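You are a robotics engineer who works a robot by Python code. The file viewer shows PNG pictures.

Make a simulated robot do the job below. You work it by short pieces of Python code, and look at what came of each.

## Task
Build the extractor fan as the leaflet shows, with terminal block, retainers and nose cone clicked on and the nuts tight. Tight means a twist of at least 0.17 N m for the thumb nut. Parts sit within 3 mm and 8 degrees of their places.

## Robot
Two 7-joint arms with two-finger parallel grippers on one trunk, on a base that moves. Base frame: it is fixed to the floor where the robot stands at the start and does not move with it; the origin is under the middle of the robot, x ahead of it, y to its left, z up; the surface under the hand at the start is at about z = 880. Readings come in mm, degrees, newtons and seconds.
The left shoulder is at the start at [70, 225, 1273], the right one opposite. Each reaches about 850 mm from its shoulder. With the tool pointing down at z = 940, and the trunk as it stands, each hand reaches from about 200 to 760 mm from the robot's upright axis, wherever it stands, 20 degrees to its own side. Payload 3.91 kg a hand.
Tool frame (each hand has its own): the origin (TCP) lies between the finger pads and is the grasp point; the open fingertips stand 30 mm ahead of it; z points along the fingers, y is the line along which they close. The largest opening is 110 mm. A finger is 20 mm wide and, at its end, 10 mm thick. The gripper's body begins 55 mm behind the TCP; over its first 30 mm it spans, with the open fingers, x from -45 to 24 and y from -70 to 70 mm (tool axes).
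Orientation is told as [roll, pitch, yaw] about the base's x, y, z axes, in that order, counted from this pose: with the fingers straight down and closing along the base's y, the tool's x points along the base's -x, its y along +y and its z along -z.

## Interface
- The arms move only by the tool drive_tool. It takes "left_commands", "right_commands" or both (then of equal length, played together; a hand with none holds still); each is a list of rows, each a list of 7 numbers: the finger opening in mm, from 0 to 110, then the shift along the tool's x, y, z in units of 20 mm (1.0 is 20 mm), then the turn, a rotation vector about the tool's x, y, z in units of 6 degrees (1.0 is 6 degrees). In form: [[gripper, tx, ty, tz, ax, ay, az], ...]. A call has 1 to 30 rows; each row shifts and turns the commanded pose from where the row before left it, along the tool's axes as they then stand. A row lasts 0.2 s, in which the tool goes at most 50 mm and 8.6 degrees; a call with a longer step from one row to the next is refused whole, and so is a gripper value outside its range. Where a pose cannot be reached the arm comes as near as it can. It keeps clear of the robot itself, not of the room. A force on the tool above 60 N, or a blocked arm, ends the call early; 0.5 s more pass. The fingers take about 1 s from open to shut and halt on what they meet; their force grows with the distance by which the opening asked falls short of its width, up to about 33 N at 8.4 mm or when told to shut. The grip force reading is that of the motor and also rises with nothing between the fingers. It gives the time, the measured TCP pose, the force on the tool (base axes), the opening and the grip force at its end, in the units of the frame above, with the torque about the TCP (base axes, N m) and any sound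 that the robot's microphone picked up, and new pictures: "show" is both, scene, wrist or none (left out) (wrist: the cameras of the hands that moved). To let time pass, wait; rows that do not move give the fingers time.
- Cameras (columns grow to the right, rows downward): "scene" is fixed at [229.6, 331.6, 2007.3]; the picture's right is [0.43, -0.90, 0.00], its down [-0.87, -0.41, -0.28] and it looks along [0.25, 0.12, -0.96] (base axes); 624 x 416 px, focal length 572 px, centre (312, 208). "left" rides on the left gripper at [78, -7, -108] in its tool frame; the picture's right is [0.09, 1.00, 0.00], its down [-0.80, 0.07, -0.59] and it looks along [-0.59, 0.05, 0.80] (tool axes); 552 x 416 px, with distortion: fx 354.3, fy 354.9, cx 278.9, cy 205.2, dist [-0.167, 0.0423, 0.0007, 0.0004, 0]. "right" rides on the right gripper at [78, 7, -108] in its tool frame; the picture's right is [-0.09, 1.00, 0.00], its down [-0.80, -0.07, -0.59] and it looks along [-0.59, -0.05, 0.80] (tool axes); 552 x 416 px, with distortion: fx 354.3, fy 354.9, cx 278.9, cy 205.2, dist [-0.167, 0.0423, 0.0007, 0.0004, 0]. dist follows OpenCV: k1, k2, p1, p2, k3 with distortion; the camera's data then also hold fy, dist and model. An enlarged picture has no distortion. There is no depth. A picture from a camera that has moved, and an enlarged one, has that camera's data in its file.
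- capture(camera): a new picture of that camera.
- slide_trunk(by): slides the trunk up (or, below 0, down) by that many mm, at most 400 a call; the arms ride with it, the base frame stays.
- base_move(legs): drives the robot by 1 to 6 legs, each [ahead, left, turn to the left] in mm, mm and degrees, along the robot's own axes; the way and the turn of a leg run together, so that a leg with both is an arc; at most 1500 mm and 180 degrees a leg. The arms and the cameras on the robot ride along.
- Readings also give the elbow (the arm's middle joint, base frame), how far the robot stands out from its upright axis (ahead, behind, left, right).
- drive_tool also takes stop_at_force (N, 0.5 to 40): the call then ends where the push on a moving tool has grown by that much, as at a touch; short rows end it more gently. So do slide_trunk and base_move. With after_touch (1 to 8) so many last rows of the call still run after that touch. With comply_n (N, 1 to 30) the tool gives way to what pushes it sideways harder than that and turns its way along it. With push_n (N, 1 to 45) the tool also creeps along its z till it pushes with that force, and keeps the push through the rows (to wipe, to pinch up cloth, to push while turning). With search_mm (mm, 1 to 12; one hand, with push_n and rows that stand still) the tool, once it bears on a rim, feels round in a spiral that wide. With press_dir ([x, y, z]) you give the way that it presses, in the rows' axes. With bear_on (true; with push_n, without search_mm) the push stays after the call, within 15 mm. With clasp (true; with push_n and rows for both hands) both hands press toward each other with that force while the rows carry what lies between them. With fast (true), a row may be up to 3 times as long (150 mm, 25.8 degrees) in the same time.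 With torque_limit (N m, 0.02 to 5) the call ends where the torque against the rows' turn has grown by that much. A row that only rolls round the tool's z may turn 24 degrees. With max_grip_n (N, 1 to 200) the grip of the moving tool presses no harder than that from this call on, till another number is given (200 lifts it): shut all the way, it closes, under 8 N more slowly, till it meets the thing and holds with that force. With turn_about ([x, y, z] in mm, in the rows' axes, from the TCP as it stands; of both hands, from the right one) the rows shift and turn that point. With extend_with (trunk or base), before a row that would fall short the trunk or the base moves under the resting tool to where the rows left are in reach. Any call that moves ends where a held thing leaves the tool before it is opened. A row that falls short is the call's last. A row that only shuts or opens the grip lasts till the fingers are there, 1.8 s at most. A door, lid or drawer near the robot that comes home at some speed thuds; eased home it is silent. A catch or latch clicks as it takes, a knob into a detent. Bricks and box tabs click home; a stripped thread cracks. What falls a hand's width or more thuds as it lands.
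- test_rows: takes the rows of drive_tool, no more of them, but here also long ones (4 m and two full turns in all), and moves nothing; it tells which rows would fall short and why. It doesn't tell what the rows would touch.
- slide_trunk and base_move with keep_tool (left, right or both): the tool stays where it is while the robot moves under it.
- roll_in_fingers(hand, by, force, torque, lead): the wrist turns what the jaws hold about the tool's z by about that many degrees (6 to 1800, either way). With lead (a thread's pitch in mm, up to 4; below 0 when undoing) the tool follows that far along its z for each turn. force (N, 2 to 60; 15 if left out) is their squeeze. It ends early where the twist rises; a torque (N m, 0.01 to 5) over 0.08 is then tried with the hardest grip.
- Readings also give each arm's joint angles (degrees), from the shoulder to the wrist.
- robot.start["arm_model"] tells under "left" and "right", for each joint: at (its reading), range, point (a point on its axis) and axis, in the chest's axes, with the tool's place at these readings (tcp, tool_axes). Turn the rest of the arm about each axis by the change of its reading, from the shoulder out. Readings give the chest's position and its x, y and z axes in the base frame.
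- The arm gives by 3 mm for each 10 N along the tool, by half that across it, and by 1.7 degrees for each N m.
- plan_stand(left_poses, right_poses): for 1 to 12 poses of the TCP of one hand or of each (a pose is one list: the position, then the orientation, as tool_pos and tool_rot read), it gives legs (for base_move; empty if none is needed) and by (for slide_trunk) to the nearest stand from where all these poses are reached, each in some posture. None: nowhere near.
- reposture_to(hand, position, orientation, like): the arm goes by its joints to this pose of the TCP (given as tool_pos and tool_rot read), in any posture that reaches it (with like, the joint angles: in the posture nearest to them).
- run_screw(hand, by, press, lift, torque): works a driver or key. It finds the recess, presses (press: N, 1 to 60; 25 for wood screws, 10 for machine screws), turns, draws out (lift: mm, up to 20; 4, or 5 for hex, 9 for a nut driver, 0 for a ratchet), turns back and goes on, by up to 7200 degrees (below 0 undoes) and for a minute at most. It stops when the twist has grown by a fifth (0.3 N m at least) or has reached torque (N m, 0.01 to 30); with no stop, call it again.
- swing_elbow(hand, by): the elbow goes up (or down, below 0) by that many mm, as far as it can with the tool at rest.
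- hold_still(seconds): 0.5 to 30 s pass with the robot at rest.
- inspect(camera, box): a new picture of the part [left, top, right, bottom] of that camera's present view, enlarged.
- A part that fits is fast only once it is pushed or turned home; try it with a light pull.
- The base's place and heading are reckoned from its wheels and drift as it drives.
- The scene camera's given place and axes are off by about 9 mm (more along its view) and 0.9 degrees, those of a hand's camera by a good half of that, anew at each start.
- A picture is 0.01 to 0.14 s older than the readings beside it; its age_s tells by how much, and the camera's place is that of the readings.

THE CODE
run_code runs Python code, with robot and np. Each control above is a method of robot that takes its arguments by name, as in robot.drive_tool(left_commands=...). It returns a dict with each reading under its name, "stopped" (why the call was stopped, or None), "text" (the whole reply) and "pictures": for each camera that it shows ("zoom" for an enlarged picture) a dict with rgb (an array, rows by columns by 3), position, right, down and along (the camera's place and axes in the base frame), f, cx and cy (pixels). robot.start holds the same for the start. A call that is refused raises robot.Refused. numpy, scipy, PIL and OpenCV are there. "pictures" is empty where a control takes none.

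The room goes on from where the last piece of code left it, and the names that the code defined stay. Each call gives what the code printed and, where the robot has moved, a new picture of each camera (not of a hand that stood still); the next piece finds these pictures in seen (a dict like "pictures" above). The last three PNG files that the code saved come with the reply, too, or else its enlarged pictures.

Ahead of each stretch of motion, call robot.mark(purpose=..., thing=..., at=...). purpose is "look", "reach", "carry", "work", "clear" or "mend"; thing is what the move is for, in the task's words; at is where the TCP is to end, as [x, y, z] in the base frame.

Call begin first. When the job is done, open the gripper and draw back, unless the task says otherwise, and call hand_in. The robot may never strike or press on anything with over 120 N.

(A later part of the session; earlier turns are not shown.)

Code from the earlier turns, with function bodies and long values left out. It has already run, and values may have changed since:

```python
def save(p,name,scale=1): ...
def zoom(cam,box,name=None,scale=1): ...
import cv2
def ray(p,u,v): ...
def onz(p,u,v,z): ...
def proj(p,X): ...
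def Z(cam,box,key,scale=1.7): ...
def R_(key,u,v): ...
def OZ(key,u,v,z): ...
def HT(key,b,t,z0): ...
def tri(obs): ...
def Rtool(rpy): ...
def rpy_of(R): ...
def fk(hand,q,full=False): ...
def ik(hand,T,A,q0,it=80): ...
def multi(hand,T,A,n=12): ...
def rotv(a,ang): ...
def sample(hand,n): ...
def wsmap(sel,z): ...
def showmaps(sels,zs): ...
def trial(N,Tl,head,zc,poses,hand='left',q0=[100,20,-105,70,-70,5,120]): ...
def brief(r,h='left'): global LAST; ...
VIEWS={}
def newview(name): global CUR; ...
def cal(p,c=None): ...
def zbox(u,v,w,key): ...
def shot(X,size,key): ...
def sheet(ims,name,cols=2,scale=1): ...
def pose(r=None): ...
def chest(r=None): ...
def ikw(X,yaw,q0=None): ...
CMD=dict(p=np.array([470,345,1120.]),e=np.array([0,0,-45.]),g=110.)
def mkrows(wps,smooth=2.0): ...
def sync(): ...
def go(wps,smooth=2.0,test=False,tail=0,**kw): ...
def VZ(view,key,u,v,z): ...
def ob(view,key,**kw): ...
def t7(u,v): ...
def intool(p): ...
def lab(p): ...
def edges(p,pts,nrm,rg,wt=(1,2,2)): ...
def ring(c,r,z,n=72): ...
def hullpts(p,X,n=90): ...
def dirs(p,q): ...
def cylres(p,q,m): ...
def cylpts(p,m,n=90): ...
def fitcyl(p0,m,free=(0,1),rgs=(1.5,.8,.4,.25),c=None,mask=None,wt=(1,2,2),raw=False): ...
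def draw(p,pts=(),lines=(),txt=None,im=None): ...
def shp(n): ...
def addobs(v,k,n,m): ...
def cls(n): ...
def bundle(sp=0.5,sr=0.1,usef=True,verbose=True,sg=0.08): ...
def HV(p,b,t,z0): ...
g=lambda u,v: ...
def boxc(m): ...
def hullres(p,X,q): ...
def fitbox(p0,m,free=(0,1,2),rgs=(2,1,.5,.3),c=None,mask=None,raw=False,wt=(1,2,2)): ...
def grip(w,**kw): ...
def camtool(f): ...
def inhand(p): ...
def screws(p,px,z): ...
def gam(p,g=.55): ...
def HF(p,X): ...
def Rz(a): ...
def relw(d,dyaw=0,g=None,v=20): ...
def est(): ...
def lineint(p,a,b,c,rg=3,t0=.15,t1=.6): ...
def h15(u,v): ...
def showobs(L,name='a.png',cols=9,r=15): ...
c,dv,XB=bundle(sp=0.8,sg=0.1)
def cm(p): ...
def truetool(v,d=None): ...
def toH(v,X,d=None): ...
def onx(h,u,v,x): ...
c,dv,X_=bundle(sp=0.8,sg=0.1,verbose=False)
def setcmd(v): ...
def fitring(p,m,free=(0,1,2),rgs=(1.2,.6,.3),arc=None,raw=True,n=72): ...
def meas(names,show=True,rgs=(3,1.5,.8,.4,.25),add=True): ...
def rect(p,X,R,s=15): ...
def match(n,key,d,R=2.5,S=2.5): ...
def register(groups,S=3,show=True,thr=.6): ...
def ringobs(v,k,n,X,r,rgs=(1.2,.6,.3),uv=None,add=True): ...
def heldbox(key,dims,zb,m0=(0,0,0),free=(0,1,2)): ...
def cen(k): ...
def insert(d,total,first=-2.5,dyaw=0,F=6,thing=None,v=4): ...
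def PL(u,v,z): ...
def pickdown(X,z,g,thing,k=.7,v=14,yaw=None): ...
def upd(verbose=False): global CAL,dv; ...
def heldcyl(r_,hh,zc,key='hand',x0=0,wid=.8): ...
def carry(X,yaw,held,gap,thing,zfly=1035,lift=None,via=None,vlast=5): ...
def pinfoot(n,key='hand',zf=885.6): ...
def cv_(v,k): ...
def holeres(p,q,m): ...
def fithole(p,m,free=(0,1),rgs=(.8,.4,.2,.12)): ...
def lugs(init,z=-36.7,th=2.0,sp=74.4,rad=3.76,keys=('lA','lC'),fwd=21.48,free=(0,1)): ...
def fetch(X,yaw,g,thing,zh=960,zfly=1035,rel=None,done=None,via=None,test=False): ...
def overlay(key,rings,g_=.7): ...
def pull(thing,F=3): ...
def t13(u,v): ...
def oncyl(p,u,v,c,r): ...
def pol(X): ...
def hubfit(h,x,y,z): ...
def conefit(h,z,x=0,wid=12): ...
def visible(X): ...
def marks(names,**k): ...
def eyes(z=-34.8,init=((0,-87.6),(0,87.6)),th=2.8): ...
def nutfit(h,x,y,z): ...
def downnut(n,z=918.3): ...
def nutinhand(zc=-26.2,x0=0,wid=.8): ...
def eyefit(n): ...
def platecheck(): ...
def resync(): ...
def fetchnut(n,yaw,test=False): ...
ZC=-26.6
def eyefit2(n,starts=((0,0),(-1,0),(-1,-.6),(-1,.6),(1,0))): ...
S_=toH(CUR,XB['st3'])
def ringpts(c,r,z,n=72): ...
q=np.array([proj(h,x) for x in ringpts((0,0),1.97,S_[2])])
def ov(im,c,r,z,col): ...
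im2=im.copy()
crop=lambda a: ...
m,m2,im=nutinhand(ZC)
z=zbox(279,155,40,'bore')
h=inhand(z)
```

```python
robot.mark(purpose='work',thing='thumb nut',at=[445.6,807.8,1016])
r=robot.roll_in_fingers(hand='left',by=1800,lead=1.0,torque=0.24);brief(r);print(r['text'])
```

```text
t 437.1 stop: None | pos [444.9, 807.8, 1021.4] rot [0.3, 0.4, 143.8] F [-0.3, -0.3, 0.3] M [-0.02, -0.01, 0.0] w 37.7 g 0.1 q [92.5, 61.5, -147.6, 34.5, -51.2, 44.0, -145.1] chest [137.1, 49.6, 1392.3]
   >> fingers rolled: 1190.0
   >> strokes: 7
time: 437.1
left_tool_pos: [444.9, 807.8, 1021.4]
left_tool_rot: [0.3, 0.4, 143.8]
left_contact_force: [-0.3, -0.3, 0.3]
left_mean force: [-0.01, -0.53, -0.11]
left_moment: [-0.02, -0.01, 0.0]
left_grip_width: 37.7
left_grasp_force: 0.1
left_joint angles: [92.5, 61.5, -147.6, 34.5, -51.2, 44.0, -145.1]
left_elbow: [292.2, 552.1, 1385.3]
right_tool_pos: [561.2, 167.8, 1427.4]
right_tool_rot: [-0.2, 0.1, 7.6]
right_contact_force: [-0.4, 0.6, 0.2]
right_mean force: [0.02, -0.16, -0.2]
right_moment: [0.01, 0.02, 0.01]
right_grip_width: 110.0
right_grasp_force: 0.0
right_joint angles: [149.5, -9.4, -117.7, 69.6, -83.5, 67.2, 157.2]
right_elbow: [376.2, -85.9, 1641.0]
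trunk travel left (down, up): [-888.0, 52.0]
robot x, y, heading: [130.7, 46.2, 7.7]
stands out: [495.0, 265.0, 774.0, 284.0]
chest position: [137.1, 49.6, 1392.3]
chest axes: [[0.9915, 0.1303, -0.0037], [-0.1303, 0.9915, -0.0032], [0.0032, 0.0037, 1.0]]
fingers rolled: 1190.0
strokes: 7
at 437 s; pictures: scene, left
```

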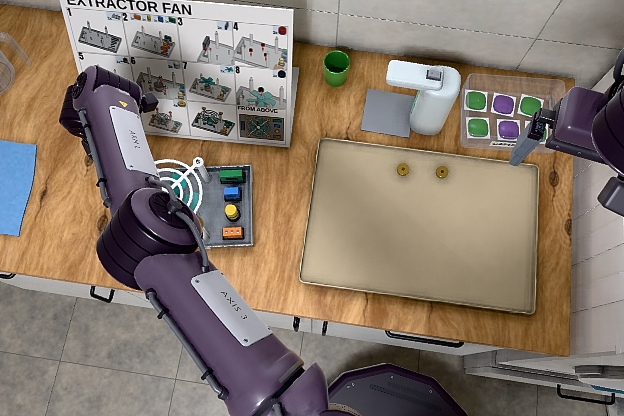

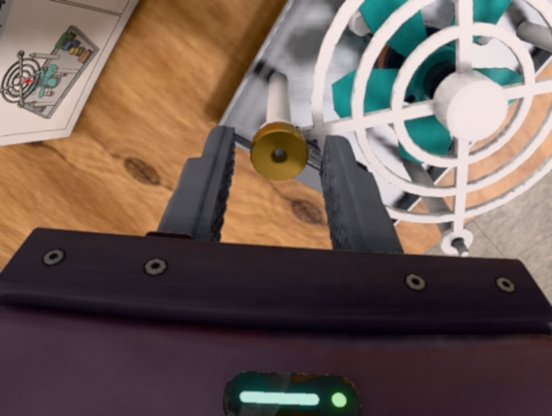

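```python
f=newview('v82');upd()
m,m2,im=nutinhand(ZC-1,wid=1.1)
z=zbox(279,155,40,'bore');h=inhand(z)
z2=zbox(285,135,130,'wide')
sheet([im,gam(h,.7),gam(z2,.8)],'a.png',2,1)
print(toH(CUR,XB['st3']))
```

```text
no marks
cal [ 0.06  4.49  1.11 -0.11 -0.04 -0.06] true [ 445.8   807.05 1020.39] [  0.27   0.48 143.93] true-cmd [ 1.   -0.25  0.79]
held [ -0.75   0.    12.5  -31.48 -23.72] (np.float64(0.52), 0.087) by size [ -0.46  -0.03 -28.17]
nut [ -0.52   0.11   3.84 -23.3 ] (0.72, 0.053)
[  0.90652953  -0.62461495 -29.05350687]
at 437 s; pictures: a.png
```

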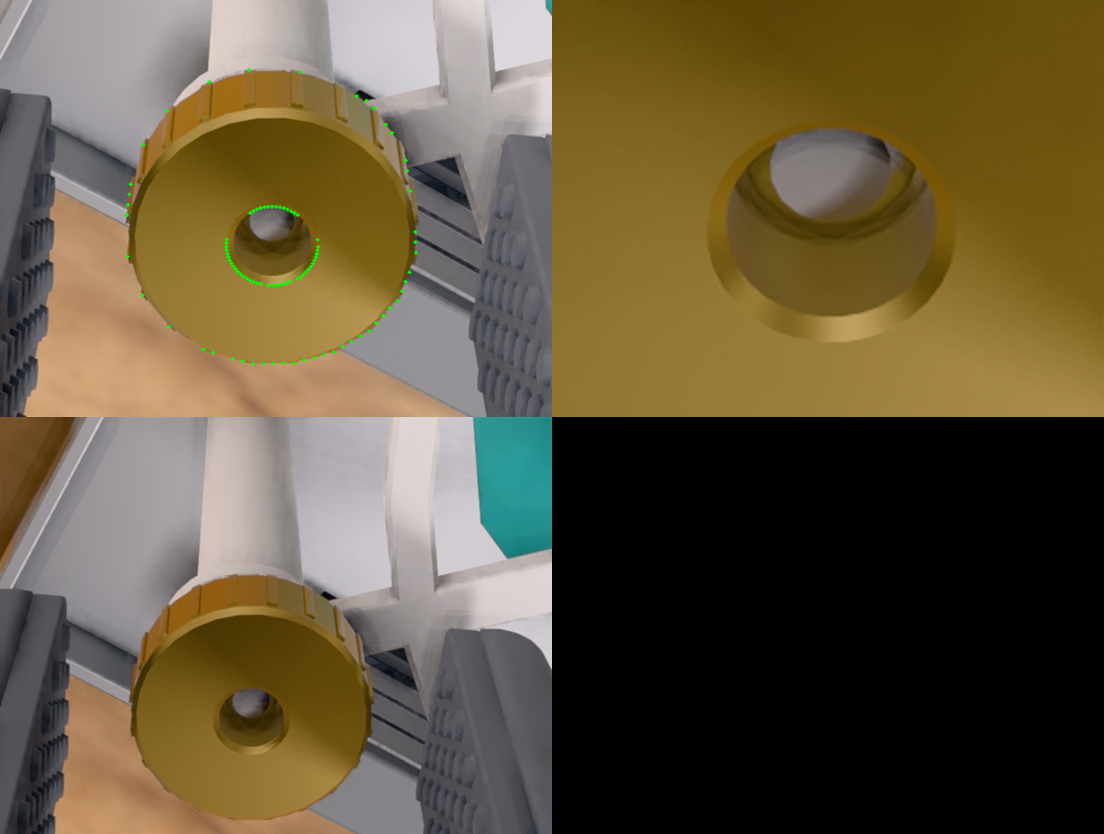

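```python
robot.mark(purpose='work',thing='thumb nut',at=[445.6,807.8,1018])
r=robot.roll_in_fingers(hand='left',by=900,lead=1.0,torque=0.24);brief(r)
f=newview('v83');upd()
m,m2,im=nutinhand(-27.6,wid=1.2)
z=zbox(279,155,40,'bore');h=inhand(z)
sheet([im,gam(h,.7)],'a.png',2,1)
print(toH(CUR,XB['st3']))
```

```text
t 489.7 stop: the twist at the wrist rose to the torque asked for | pos [445.0, 805.4, 1018.0] rot [0.2, -0.3, -64.9] F [-0.2, -0.6, 0.1] M [0.0, -0.01, -0.01] w 35.7 g 0.0 q [75.7, 54.9, -119.2, 11.7, -69.6, 37.7, -16.3] chest [137.7, 49.5, 1393.9]
   >> fingers rolled: 620.0
   >> strokes: 6
   >> stopped: the twist at the wrist rose to the torque asked for
no marks
cal [ 0.06  4.49  1.11 -0.11 -0.04 -0.06] true [ 445.46  806.18 1018.15] [  0.13  -0.32 -64.89] true-cmd [ 0.66 -1.12 -1.45]
held [ -2.41   0.47  12.5  -31.48 -23.72] (np.float64(0.62), 0.077) by size [ -2.12   0.52 -28.22]
nut [ -2.33   0.62   3.95 -23.3 ] (0.75, 0.018)
[ -1.61367188   0.72939275 -26.81148827]
at 490 s; pictures: scene, left, a.png
```

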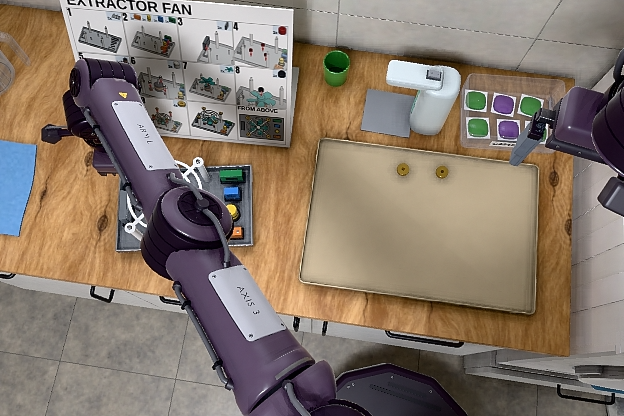

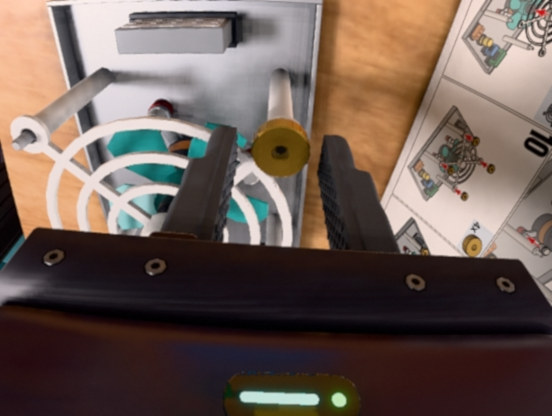

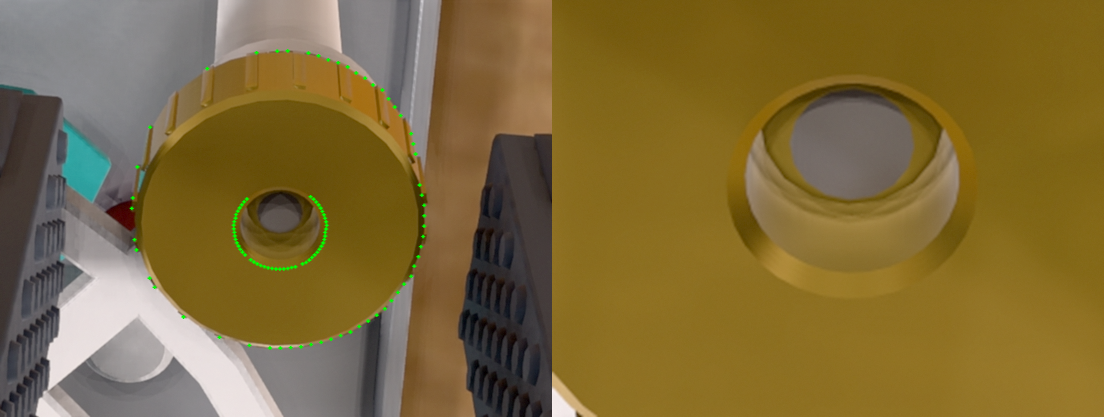

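```python
a=VIEWS['v74']['z']['hand'];b=VIEWS['v83']['z']['hand']
def studdepth(z,guess):
    h=inhand(z);m2,q=nutfit(h,guess[0],guess[1],guess[2]);h['_lab']=lab(h);best=None
    for dz in np.arange(-5,-1,.25):
        try: m,qq,st=fitring(h,[m2[0],m2[1],1.97,m2[3]+dz],free=(0,1),rgs=(.3,.15),n=36)
        except Exception as e: continue
        if best is None or st[0]-2*st[1]>best[0]+.02: best=(st[0]-2*st[1],m,qq,dz)
    m=best[1];C=h['position']
    # slide along the ray to the nut's axis
    d=np.array([m[0],m[1],m[3]])-C;t=(m2[0]-C[0])/d[0];print('stud top below nut top',round(m2[3]-(C+t*d)[2],2))
    return draw(h,np.r_[q,best[2]],im=gam(h,.7))
try:
    i1=studdepth(a,(0,0,-22.6));i2=studdepth(b,(-2.3,.6,-23.3));sheet([i1,i2],'a.png',2,1)
except Exception as e:
    print('err',e);sheet([gam(a,.7),gam(b,.7)],'a.png',2,1)
resync();fetchnut('n3',5,True)
```

```text
nut [  0.53  -0.41   3.82 -22.6 ] (0.67, 0.047)
stud top below nut top 3.34
nut [ -2.14   0.69   3.79 -23.3 ] (0.62, 0.041)
stud top below nut top 3.35
18 rows: every row is in reach
at 490 s; pictures: scene, a.png
```

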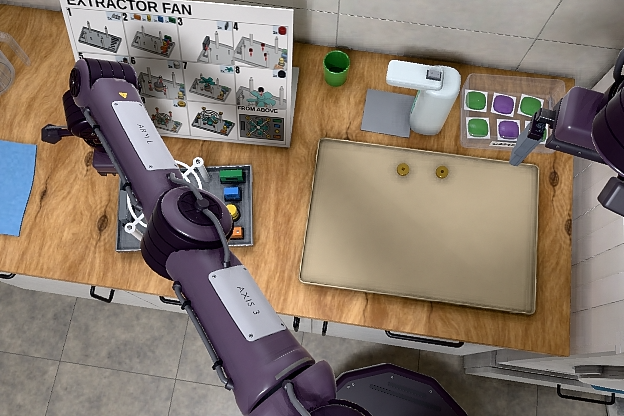

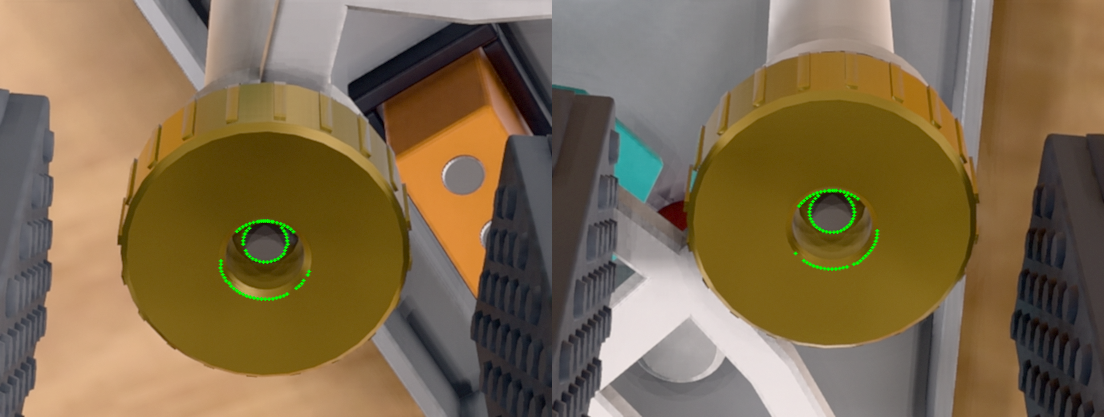

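```python
sc=seen['scene']
def rayz(p,u,v,z):
    d=np.array(p['along'])+np.array(p['right'])*(u-p['cx'])/p['f']+np.array(p['down'])*(v-p['cy'])/p['f'];C=np.array(p['position']);return C+d*(z-C[2])/d[2]
for nm,(u,v) in dict(bl=(93,130),br=(290,147)).items(): print(nm,rayz(sc,u,v,882).round())
for z in (1000,1050,1100,1150,1200): print(z,'top right',rayz(sc,293,9,z).round())
print('st2 px check',rayz(sc,199,162,991).round(),'n3',rayz(sc,403,169,896).round())
print('cup',rayz(sc,336,62,960).round(),'disp',rayz(sc,410,80,1050).round())
```

```text
bl [475. 966. 882.]
br [621. 570. 882.]
1000 top right [ 853.  672. 1000.]
1050 top right [ 822.  655. 1050.]
1100 top right [ 791.  639. 1100.]
1150 top right [ 761.  622. 1150.]
1200 top right [ 730.  605. 1200.]
st2 px check [482. 689. 991.] n3 [673. 335. 896.]
cup [803. 551. 960.] disp [ 779.  392. 1050.]
at 490 s; pictures: none, as the robot has not moved
```

```python
fetchnut('n3',5)
f=newview('v84')
meas(['n3','n4'],show=True); upd(); print(toH(CUR,XB['n3']));platecheck()
```

```text
t 494.4 stop: None | pos [696.2, 340.6, 961.5] rot [-0.2, -0.6, 5.2] F [-0.1, 0.4, 0.6] M [0.04, 0.0, -0.01] w 37.7 g 0.0 q [73.7, 24.4, -92.7, 50.0, -72.6, -5.5, 112.7] chest [139.8, 47.7, 1391.1]
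   >> left joints allow a turn about the tool's z of: [310.0, -70.0]
   meas-cmd [ 2.1 -0.1  1.5]
n3 [0.3  0.37] 12.48 7.71 (np.float64(0.83), 0.051)
n4 [0.05 0.67] 12.49 7.58 (np.float64(0.84), 0.048)
cal [ 0.08  4.49  1.1  -0.1  -0.04 -0.06] true [696.83 340.97 961.75] [-0.15 -0.53  5.09] true-cmd [2.76 0.26 1.75]
[ -3.37441519   0.17964976 -69.63480866]
plate corners, shift in half-mm px: [('BR', 1, 2, 0.96), ('FR', -1, 2, 0.91), ('FL', 0, 0, 0.96), ('BL', 1, 0, 0.98)]
at 494 s; pictures: scene, left, a.png
```

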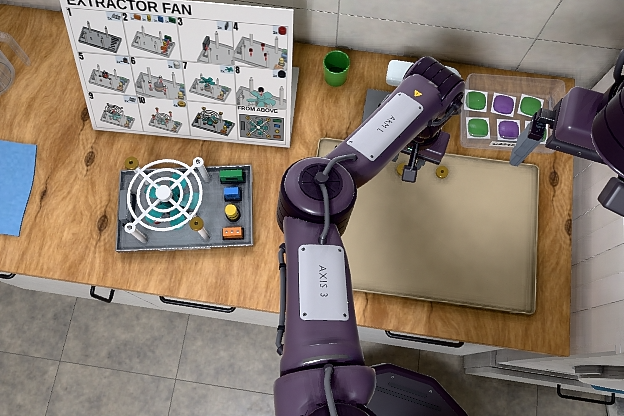

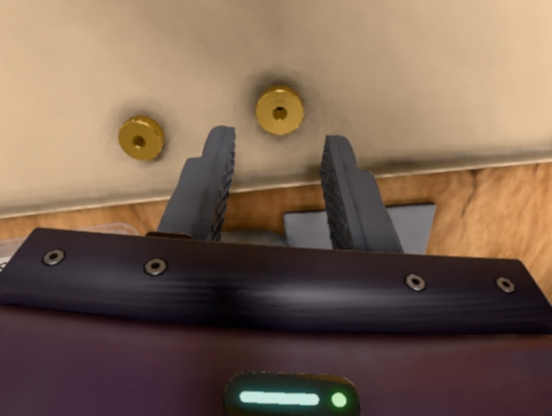

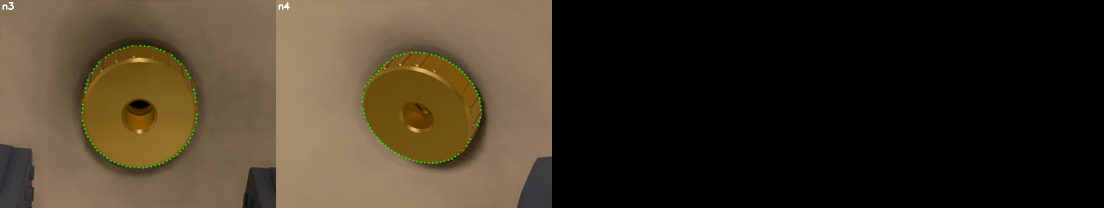

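```python
downnut('n3')
f=newview('v85')
m,m2,im=nutinhand(wid=1.1);sheet([im],'a.png',1,1)
```

```text
t 496.2 stop: None | pos [693.2, 340.7, 918.9] rot [-0.3, -0.7, 5.2] F [-0.7, -0.3, -0.2] M [0.0, -0.01, 0.02] w 35.6 g 0.1 q [69.7, 21.2, -93.8, 43.5, -67.7, -5.2, 109.5] chest [139.7, 47.6, 1391.1]
   >> left joints allow a turn about the tool's z of: [310.0, -250.0]
   meas-cmd [1.4 0.2 2.1]
held [ -0.96   0.3   12.5  -30.08 -22.32] (np.float64(0.83), 0.07) by size [ -0.65   0.31 -26.68]
nut [ -0.74   0.28   3.96 -21.9 ] (0.93, 0.018)
at 496 s; pictures: scene, left, a.png
```

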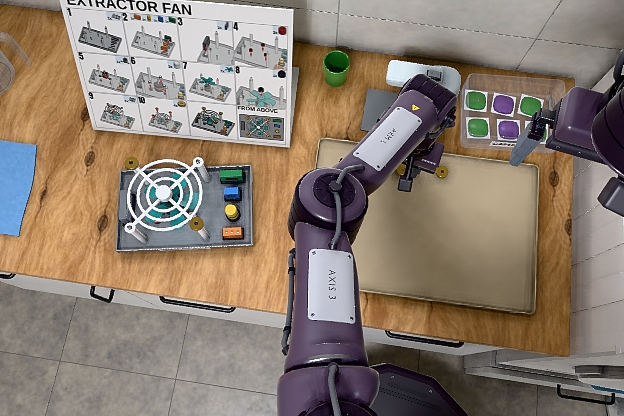

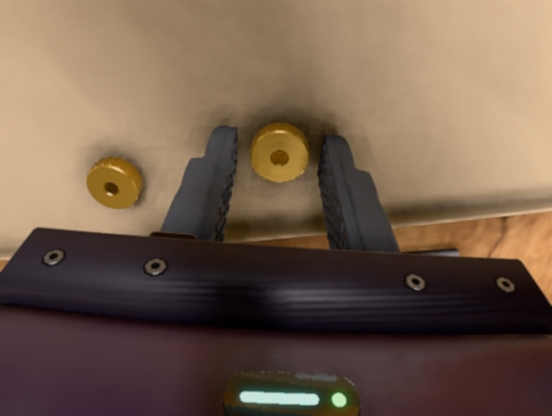

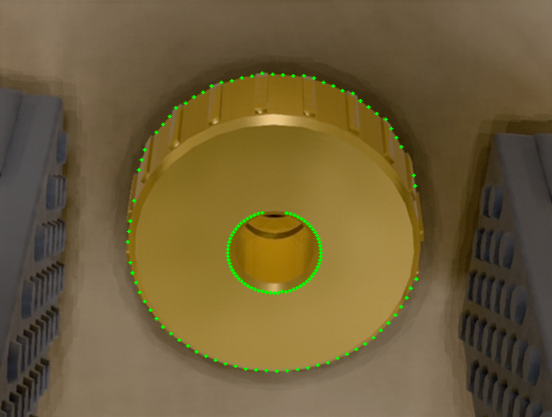

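```python
grip(0)
f=newview('v86')
m,m2,im=nutinhand(-26.6,wid=1.0)
ZC=-26.6;HELD=np.array([(m[0]+m2[0])/2,0,ZC-8]);print(HELD)
assert 22<LAST['left_grip_width']<25 and abs(HELD[0])<1.3
carry(XB['st2'],70,HELD,4.5,'thumb nut',zfly=1055)
f=newview('v87')
print([k for k in XB if visible(XB[k])])
upd()
m,m2,im=nutinhand(ZC)
S_,im2=eyefit('st2')
sheet([im,im2],'a.png',2,1)
```

```text
t 497.0 stop: None | pos [693.2, 340.9, 919.0] rot [-0.1, -0.5, 5.2] F [-0.2, -0.1, 0.1] M [-0.01, 0.02, -0.04] w 22.8 g 32.7 q [69.8, 20.9, -93.9, 42.9, -68.0, -5.1, 109.4] chest [139.7, 47.8, 1391.1]
   >> left joints allow a turn about the tool's z of: [310.0, -250.0]
held [-4.700e-01 -3.000e-02  1.250e+01 -3.048e+01 -2.272e+01] (np.float64(0.59), 0.047) by size [ -0.61  -0.06 -26.33]
nut [ -0.32  -0.03   3.99 -22.3 ] (0.93, 0.012)
[ -0.39423489   0.         -34.6       ]
t 500.7 stop: None | pos [504.4, 699.1, 1031.2] rot [-0.2, -0.3, 69.9] F [0.0, 0.5, 0.5] M [0.02, 0.03, 0.01] w 22.8 g 33.5 q [84.5, 70.6, -103.4, 57.9, -72.5, 8.0, 141.3] chest [139.2, 50.2, 1393.9]
   >> left joints allow a turn about the tool's z of: [320.0, -30.0]
   meas-cmd [0.2 0.5 1. ]
['sb2', 'sg1', 'sg2', 'st2', 'pin1', 'pin2', 'pin3', 'sk1', 'sk2']
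no marks
cal [ 0.08  4.49  1.1  -0.1  -0.04 -0.06] true [ 503.83  698.6  1031.37] [-0.32 -0.15 69.99] true-cmd [-0.36 -0.01  1.18]
held [-4.500e-01 -3.000e-02  1.250e+01 -3.048e+01 -2.272e+01] (np.float64(0.39), 0.046) by size [ -0.48  -0.03 -26.53]
nut [ -0.33  -0.03   3.99 -22.3 ] (1.0, 0.008)
stud by marks [ -0.37  -0.11 -40.28] by eyelet [-0.54 -0.25] (np.float64(0.2), 0.087)
at 501 s; pictures: scene, left, a.png
```

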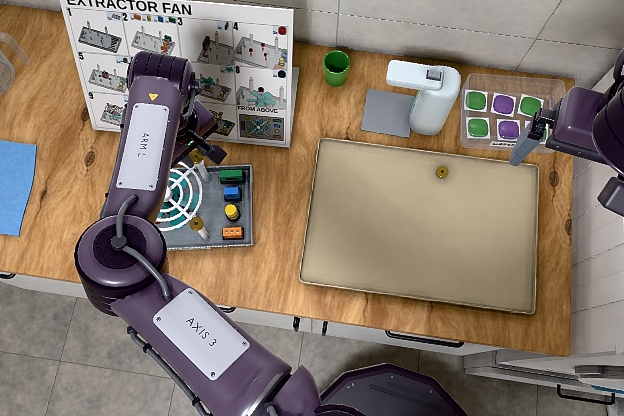

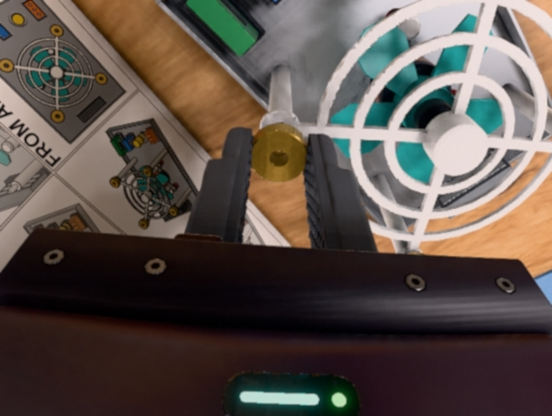

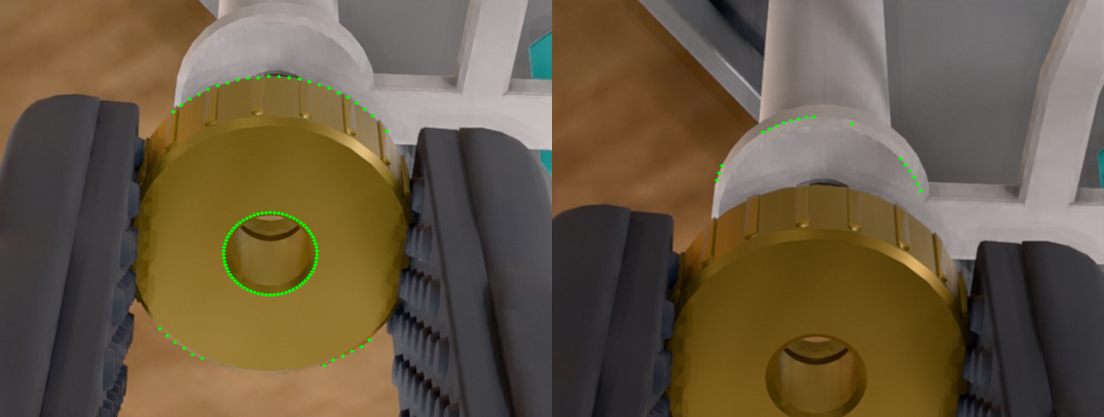

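```python
ims=eyefit2('st2',starts=((-1,0),(-1.2,.4),(-1.6,0)))
z=zbox(281,95,100,'post');h=inhand(z)
sheet(ims+[gam(h,.9)],'a.png',2,1)
```

```text
(-1, 0) [-1.87  0.23] (np.float64(0.5), 0.036)
(-1.2, 0.4) [-1.87  0.23] (np.float64(0.5), 0.036)
(-1.6, 0) [-1.87  0.23] (np.float64(0.5), 0.035)
at 501 s; pictures: a.png
```

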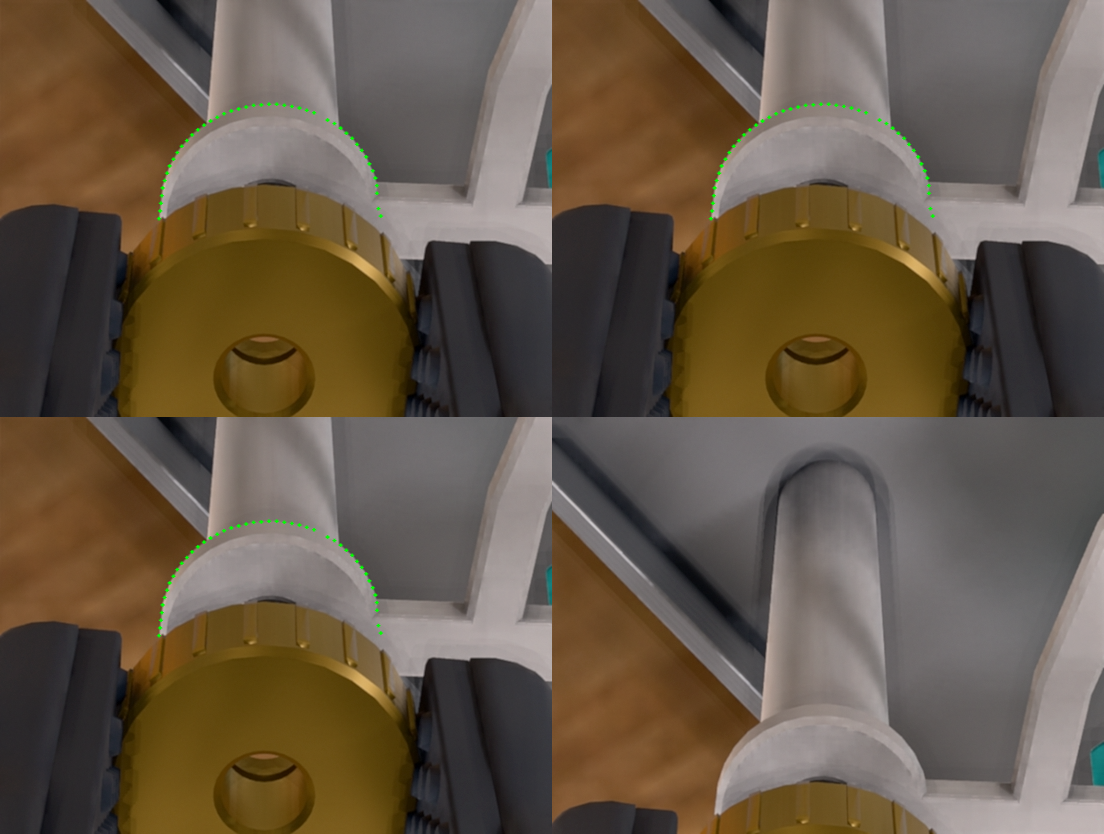

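```python
from scipy.ndimage import map_coordinates,gaussian_filter
from scipy.optimize import least_squares
def postedges(z,rows,ul,ur,w=14):
    h=inhand(z);L=gaussian_filter(np.asarray(z['rgb']).astype(float),(2,.8,0));out=[[],[]]
    for v in rows:
        g=np.linalg.norm(np.gradient(L[v],axis=0),axis=1)
        for k,u0 in enumerate((ul(v),ur(v))):
            u0=int(u0);i=u0-w+np.argmax(g[u0-w:u0+w]);a,b,c=g[i-1:i+2];out[k].append((i+.5*(a-c)/(a-2*b+c),v))
    return h,[np.array(o) for o in out]
def postfit(view,z,rows,ul,ur,r=None,xy=None,w=7):
    h,E=postedges(z,rows,ul,ur,w);o,R=truetool(view);up=R.T@np.array([0,0,1.]);C=h['position'];N=[]
    for e in E:
        D=h['along'][None]+h['right'][None]*((e[:,0]-h['cx'])/h['f'])[:,None]+h['down'][None]*((e[:,1]-h['cy'])/h['f'])[:,None]
        n=np.cross(D,up);n/=np.linalg.norm(n,axis=1)[:,None];N.append(np.median(n,0))
    Z=-34.
    def res(p): return [abs(n@(np.array([p[0],p[1],Z])-C))-p[2] for n in N]
    if r is None:
        s=least_squares(lambda p:res([xy[0],p[0],p[1]]),[xy[1],6]);print(view,'y,r',s.x.round(3))
    else:
        s=least_squares(lambda p:res([p[0],p[1],r]),[0,0]);print(view,'x,y',s.x.round(2))
    return draw(h,np.r_[E[0],E[1]],im=gam(h,.9))
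i1=postfit('v81',VIEWS['v81']['z']['hand'],range(5,60,3),lambda v:212-v*.07,lambda v:330+v*.03,xy=(.1,0))
i2=postfit('v82',VIEWS['v82']['z']['hand'],range(5,60,3),lambda v:211-v*.05,lambda v:330+v*.03,xy=(-.3,0))
i3=postfit('v83',VIEWS['v83']['z']['hand'],range(3,36,2),lambda v:218-v*.05,lambda v:340+v*.03,xy=(-2.1,.55))
i4=postfit('v87',VIEWS['v87']['z']['eye'],range(10,112,4),lambda v:215-v*.06,lambda v:332+v*.05,xy=(-1,0))
sheet([i1,i2,i3,i4],'a.png',2,1)
```

```text
Traceback (most recent call last):
  File "code157", line 22, in <module>
    i1=postfit('v81',VIEWS['v81']['z']['hand'],range(5,60,3),lambda v:212-v*.07,lambda v:330+v*.03,xy=(.1,0))
  File "code157", line 11, in postfit
    h,E=postedges(z,rows,ul,ur,w);o,R=truetool(view);up=R.T@np.array([0,0,1.]);C=h['position'];N=[]
                                      ~~~~~~~~^^^^^^
  File "code36", line 5, in truetool
    w=cal(VIEWS[v]['full'],CAL+(dv[v] if d is None else d));h=inhand(VIEWS[v]['full']);R=cm(w)@cm(h).T
                                ~~^^^
KeyError: 'v81'
at 501 s; pictures: none, as the robot has not moved
```

```python
for v in VIEWS:
    if v not in dv: dv[v]=np.zeros(6)
i1=postfit('v81',VIEWS['v81']['z']['hand'],range(5,60,3),lambda v:212-v*.07,lambda v:330+v*.03,xy=(.1,0))
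i2=postfit('v82',VIEWS['v82']['z']['hand'],range(5,60,3),lambda v:211-v*.05,lambda v:330+v*.03,xy=(-.3,0))
i3=postfit('v83',VIEWS['v83']['z']['hand'],range(3,36,2),lambda v:218-v*.05,lambda v:340+v*.03,xy=(-2.1,.55))
i4=postfit('v87',VIEWS['v87']['z']['eye'],range(10,112,4),lambda v:215-v*.06,lambda v:332+v*.05,xy=(-1,0))
sheet([i1,i2,i3,i4],'a.png',2,1)
```

```text
v81 y,r [0.038 6.577]
v82 y,r [0.11  6.455]
v83 y,r [0.644 6.504]
v87 y,r [0.486 6.561]
at 501 s; pictures: a.png
```

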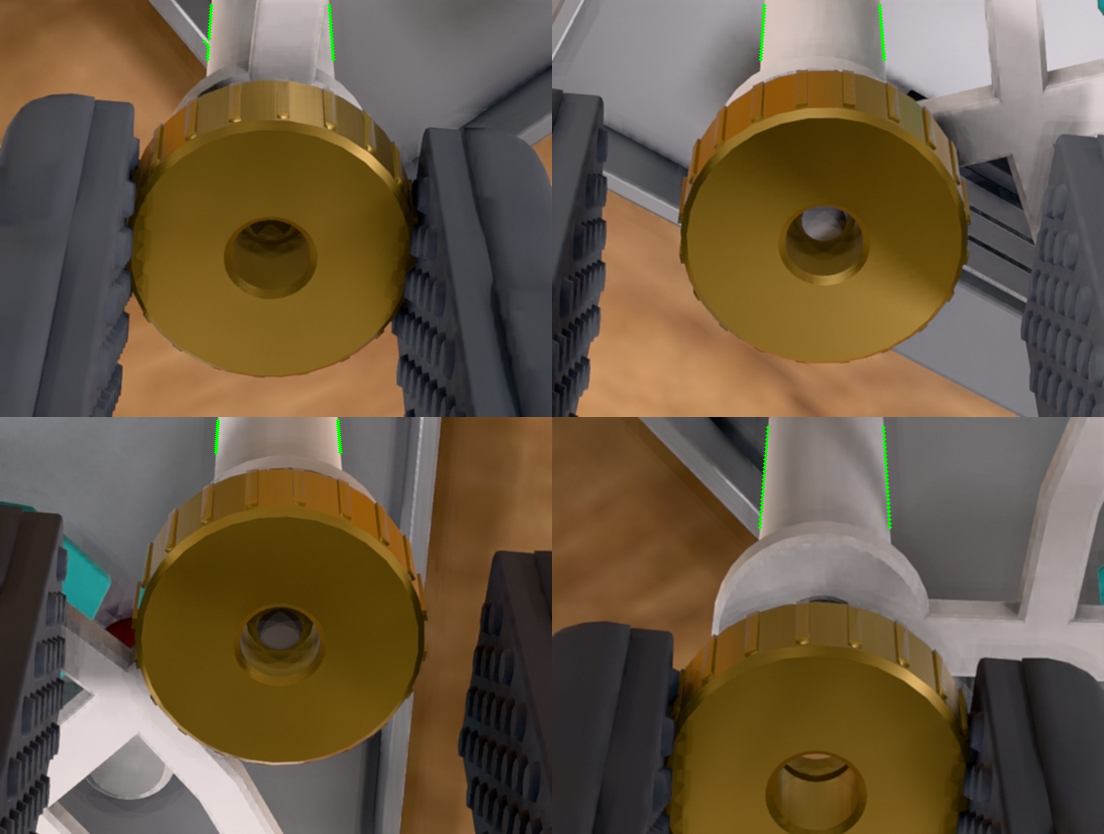

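```python
insert([-1.0,0.4],-14,first=-2.5,thing='thumb nut',F=4.5,v=1.8)
f=newview('v88');upd()
m,m2,im=nutinhand(ZC)
z=zbox(279,155,40,'bore');h=inhand(z)
sheet([im,gam(h,.7)],'a.png',2,1)
```

```text
t 503.0 stop: stopped in row 9 (left hand): the force on the tool changed by as much as was asked; the commanded pose now lies on the row's line, as far along as the tool got | pos [503.9, 699.0, 1020.1] rot [-0.1, -0.3, 69.9] F [0.3, -0.3, -2.4] M [0.03, -0.01, 0.03] w 22.1 g 32.9 q [82.8, 70.2, -103.3, 57.6, -71.0, 8.3, 141.7] chest [139.3, 50.5, 1393.9]
   >> left joints allow a turn about the tool's z of: [320.0, -30.0]
   >> stopped in row 9 (left hand): the force on the tool changed by as much as was asked; the commanded pose now lies on the row's line, as far along as the tool got
no marks
cal [ 0.08  4.49  1.1  -0.1  -0.04 -0.06] true [ 505.03  698.66 1019.84] [-0.27 -0.35 69.94] true-cmd [ 1.13 -0.34 -0.26]
held [-3.900e-01 -2.000e-02  1.250e+01 -3.048e+01 -2.272e+01] (np.float64(0.37), 0.062) by size [ -0.43   0.   -26.48]
nut [-2.40e-01 -2.00e-02  3.98e+00 -2.23e+01] (0.86, 0.007)
at 503 s; pictures: scene, left, a.png
```

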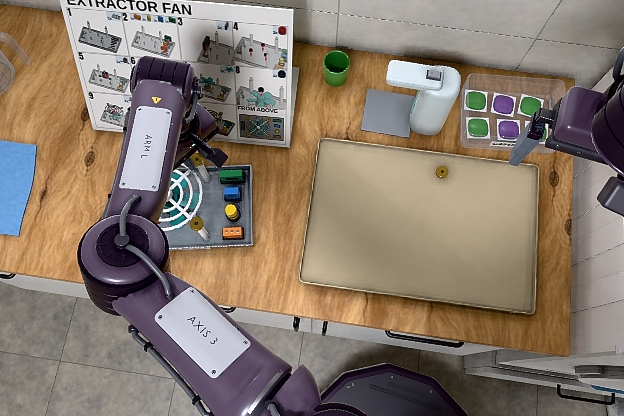

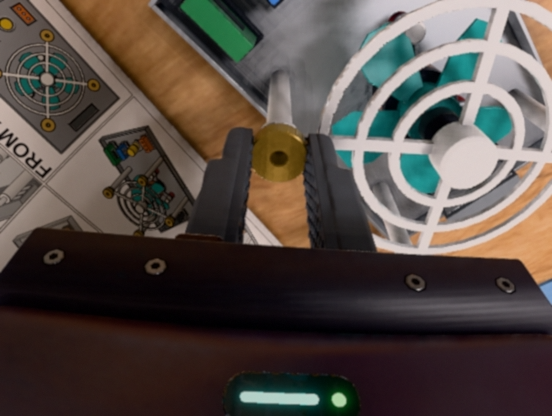

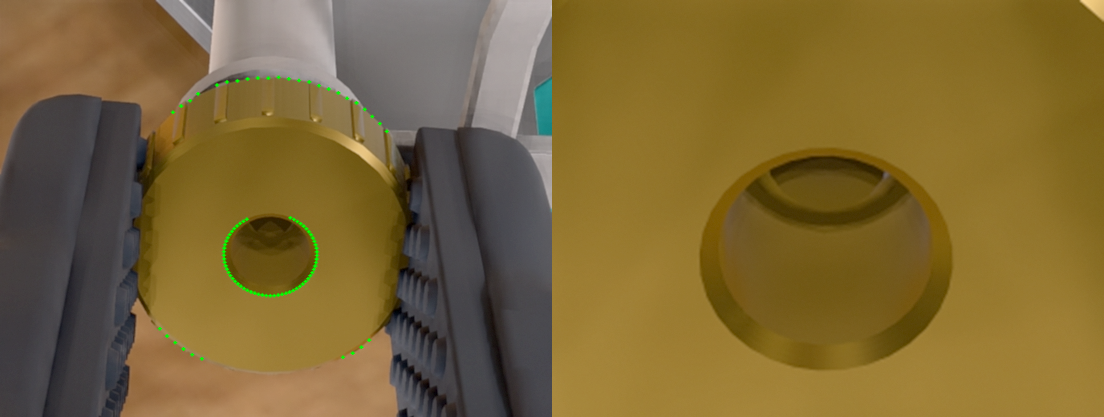

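```python
robot.mark(purpose='work',thing='thumb nut',at=[504.3,698.5,1016])
r=robot.roll_in_fingers(hand='left',by=1800,lead=1.0,torque=0.24);brief(r)
f=newview('v89');upd()
m,m2,im=nutinhand(-27.4,wid=1.3)
z=zbox(279,155,40,'bore');h=inhand(z)
sheet([im,gam(h,.7)],'a.png',2,1)
```

```text
t 561.5 stop: None | pos [503.8, 700.5, 1016.3] rot [0.2, 0.7, 129.4] F [-0.3, -0.6, 0.3] M [0.0, -0.01, 0.01] w 35.8 g 0.1 q [65.2, 69.0, -75.1, 52.5, -77.8, -1.1, -166.0] chest [139.2, 50.1, 1393.9]
   >> fingers rolled: 1200.0
   >> strokes: 7
no marks
cal [ 0.08  4.49  1.1  -0.1  -0.04 -0.06] true [ 503.77  698.45 1017.55] [  0.25   0.81 129.31] true-cmd [-0.13 -0.55 -2.55]
held [  0.07   0.33  12.5  -31.28 -23.52] (np.float64(0.81), 0.064) by size [  0.19   0.34 -27.64]
nut [  0.31   0.29   3.87 -23.1 ] (0.68, 0.054)
at 562 s; pictures: scene, left, a.png
```

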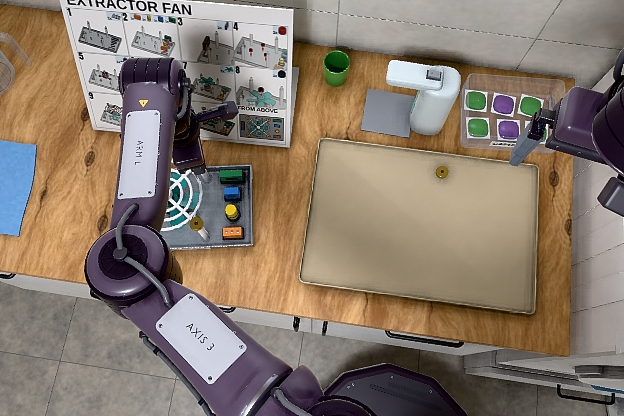

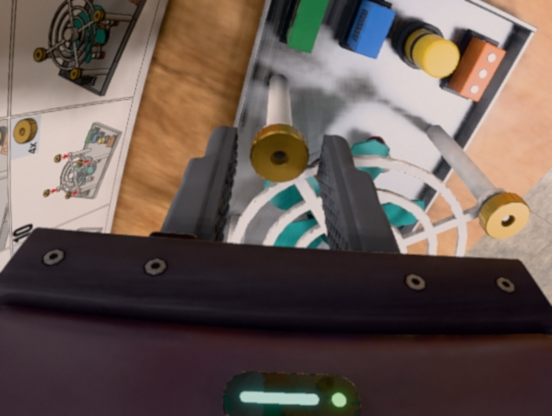

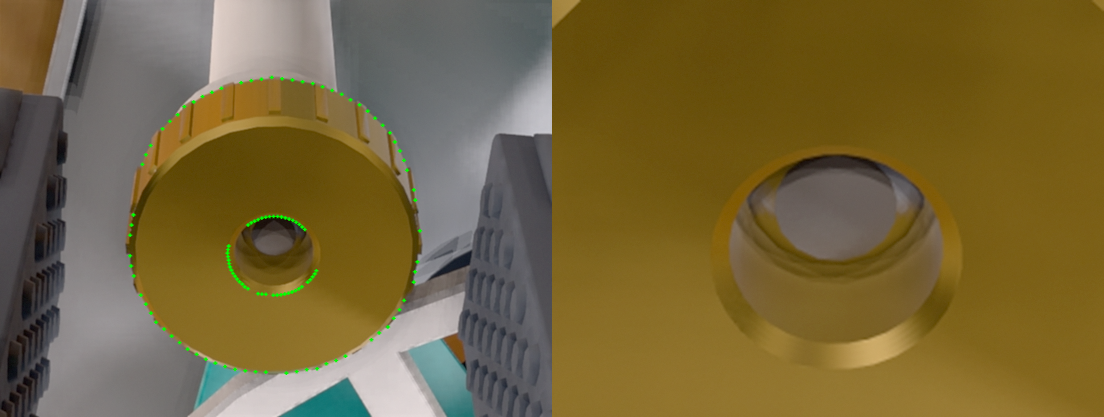

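```python
robot.mark(purpose='work',thing='thumb nut',at=[504.3,698.5,1016])
r=robot.roll_in_fingers(hand='left',by=900,lead=1.0,torque=0.24);brief(r)
f=newview('v90');upd()
m,m2,im=nutinhand(-27.4,wid=1.3)
i2=studdepth(VIEWS[CUR]['z']['hand'],(m2[0],m2[1],-23.1))
sheet([im,i2],'a.png',2,1)
resync();fetchnut('n4',0,True)
```

```text
t 593.5 stop: the twist at the wrist rose to the torque asked for | pos [503.4, 700.1, 1015.8] rot [0.2, -0.5, -85.9] F [-0.4, 0.7, 0.1] M [-0.02, 0.02, 0.01] w 36.2 g 0.1 q [51.7, 66.4, -50.3, 49.7, -83.2, -12.9, -26.0] chest [139.2, 50.1, 1393.9]
   >> fingers rolled: 263.0
   >> strokes: 4
   >> stopped: the twist at the wrist rose to the torque asked for
no marks
cal [ 0.08  4.49  1.1  -0.1  -0.04 -0.06] true [ 501.8   698.6  1018.07] [  0.09  -0.48 -85.87] true-cmd [-2.1  -0.4  -2.03]
held [ -0.05   0.24  12.5  -31.28 -23.52] (np.float64(0.79), 0.058) by size [  0.17   0.26 -27.76]
nut [  0.28   0.25   3.82 -23.1 ] (0.64, 0.047)
nut [  0.28   0.26   3.82 -23.1 ] (0.64, 0.049)
stud top below nut top 3.35
18 rows: every row is in reach
at 594 s; pictures: scene, left, a.png
```

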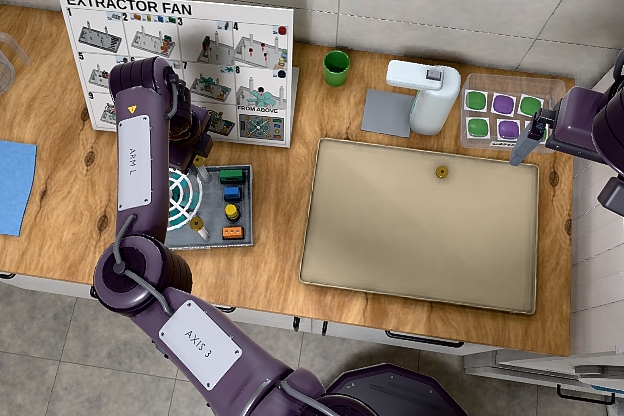

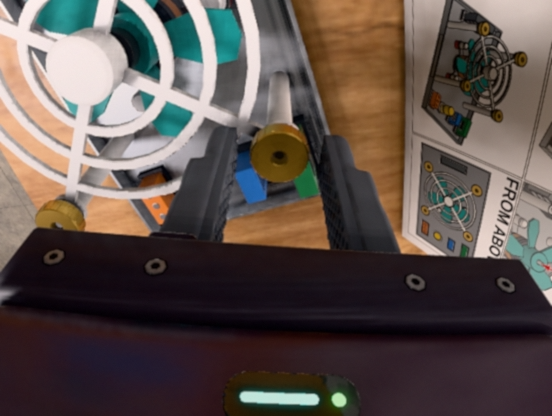

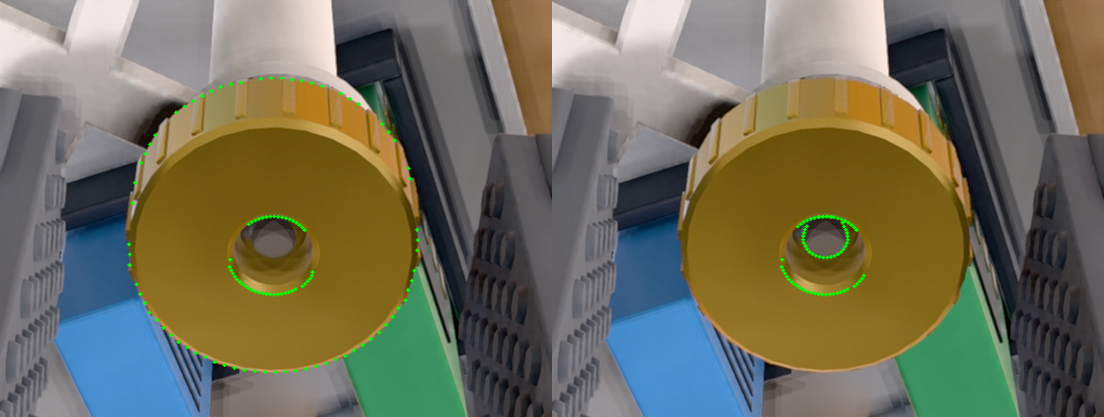

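```python
print(LAST['left_elbow'])
fetchnut('n4',0)
f=newview('v91')
meas(['n4'],show=True); upd(); print(toH(CUR,XB['n4']));platecheck();print(LAST['left_elbow'])
```

```text
[250.4, 557.8, 1319.9]
t 598.3 stop: None | pos [725.1, 263.3, 964.0] rot [-0.3, -0.2, 0.1] F [-0.2, -0.2, -1.3] M [-0.01, 0.01, 0.01] w 38.1 g 0.1 q [76.9, 8.4, -101.9, 36.3, -71.0, 3.2, 112.4] chest [139.9, 46.5, 1394.7]
   >> left joints allow a turn about the tool's z of: [310.0, -70.0]
   meas-cmd [ 1.6 -2.6  4. ]
n4 [0.04 1.02] 12.54 7.89 (np.float64(0.82), 0.048)
cal [ 0.07  4.49  1.09 -0.1  -0.04 -0.07] true [725.87 263.91 964.83] [-0.35 -0.06  0.05] true-cmd [ 2.38 -2.03  4.83]
[ -2.47753035   2.53020491 -72.86805638]
plate corners, shift in half-mm px: [('BR', 1, 2, 0.98), ('FR', 0, 2, 0.91), ('FL', 0, 0, 0.96), ('BL', 1, 0, 0.95)]
[457.1, 340.8, 1319.4]
at 598 s; pictures: scene, left, a.png
```

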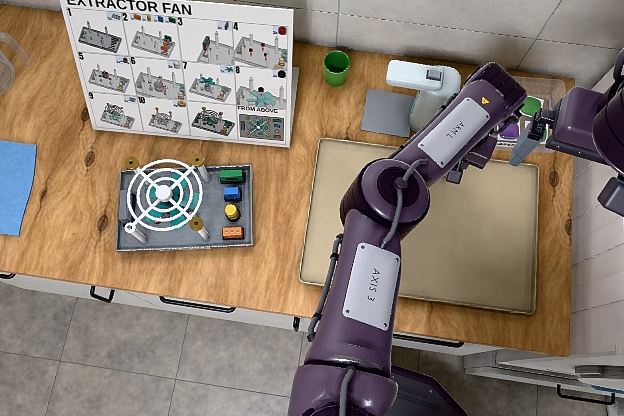

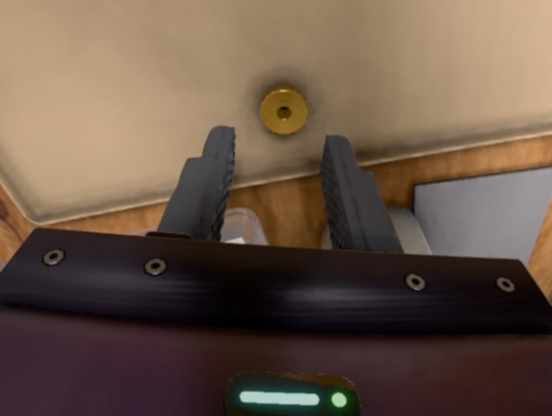

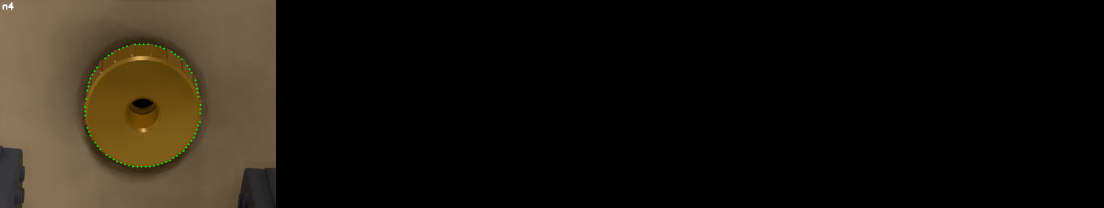

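```python
p=VIEWS[CUR]['full']
z=zbox(400,215,160,'app');w=cal(z)
sheet([gam(z,.8),zoom('scene',[370,40,520,140])['rgb']],'a.png',2,1)
pw=cal(p)
import cv2
K=np.array([[354.3,0,278.9],[0,354.9,205.2],[0,0,1]]);Dd=np.array([-0.167,0.0423,0.0007,0.0004,0])
def hray(u,v,z):
    x,y=cv2.undistortPoints(np.array([[[u,v]]],float),K,Dd)[0,0];d=np.array(pw['along'])+x*np.array(pw['right'])+y*np.array(pw['down']);C=np.array(pw['position']);return C+d*(z-C[2])/d[2]
for uv in ((400,207),(418,218),(430,250),(325,228),(240,208)): print(uv,hray(*uv,882).round())
e=truetool(CUR)[0]-CMD['p'];t=np.array([*XB['n4'][:2],918.3])
go([(t-.9*e+[0,0,10],None,35,14),(t-.9*e,None,35,6)],test=True)
```

```text
(400, 207) [788. 354. 882.]
(418, 218) [797. 370. 882.]
(430, 250) [827. 390. 882.]
(325, 228) [812. 305. 882.]
(240, 208) [800. 244. 882.]
7 rows: every row is in reach
at 598 s; pictures: scene, a.png
```

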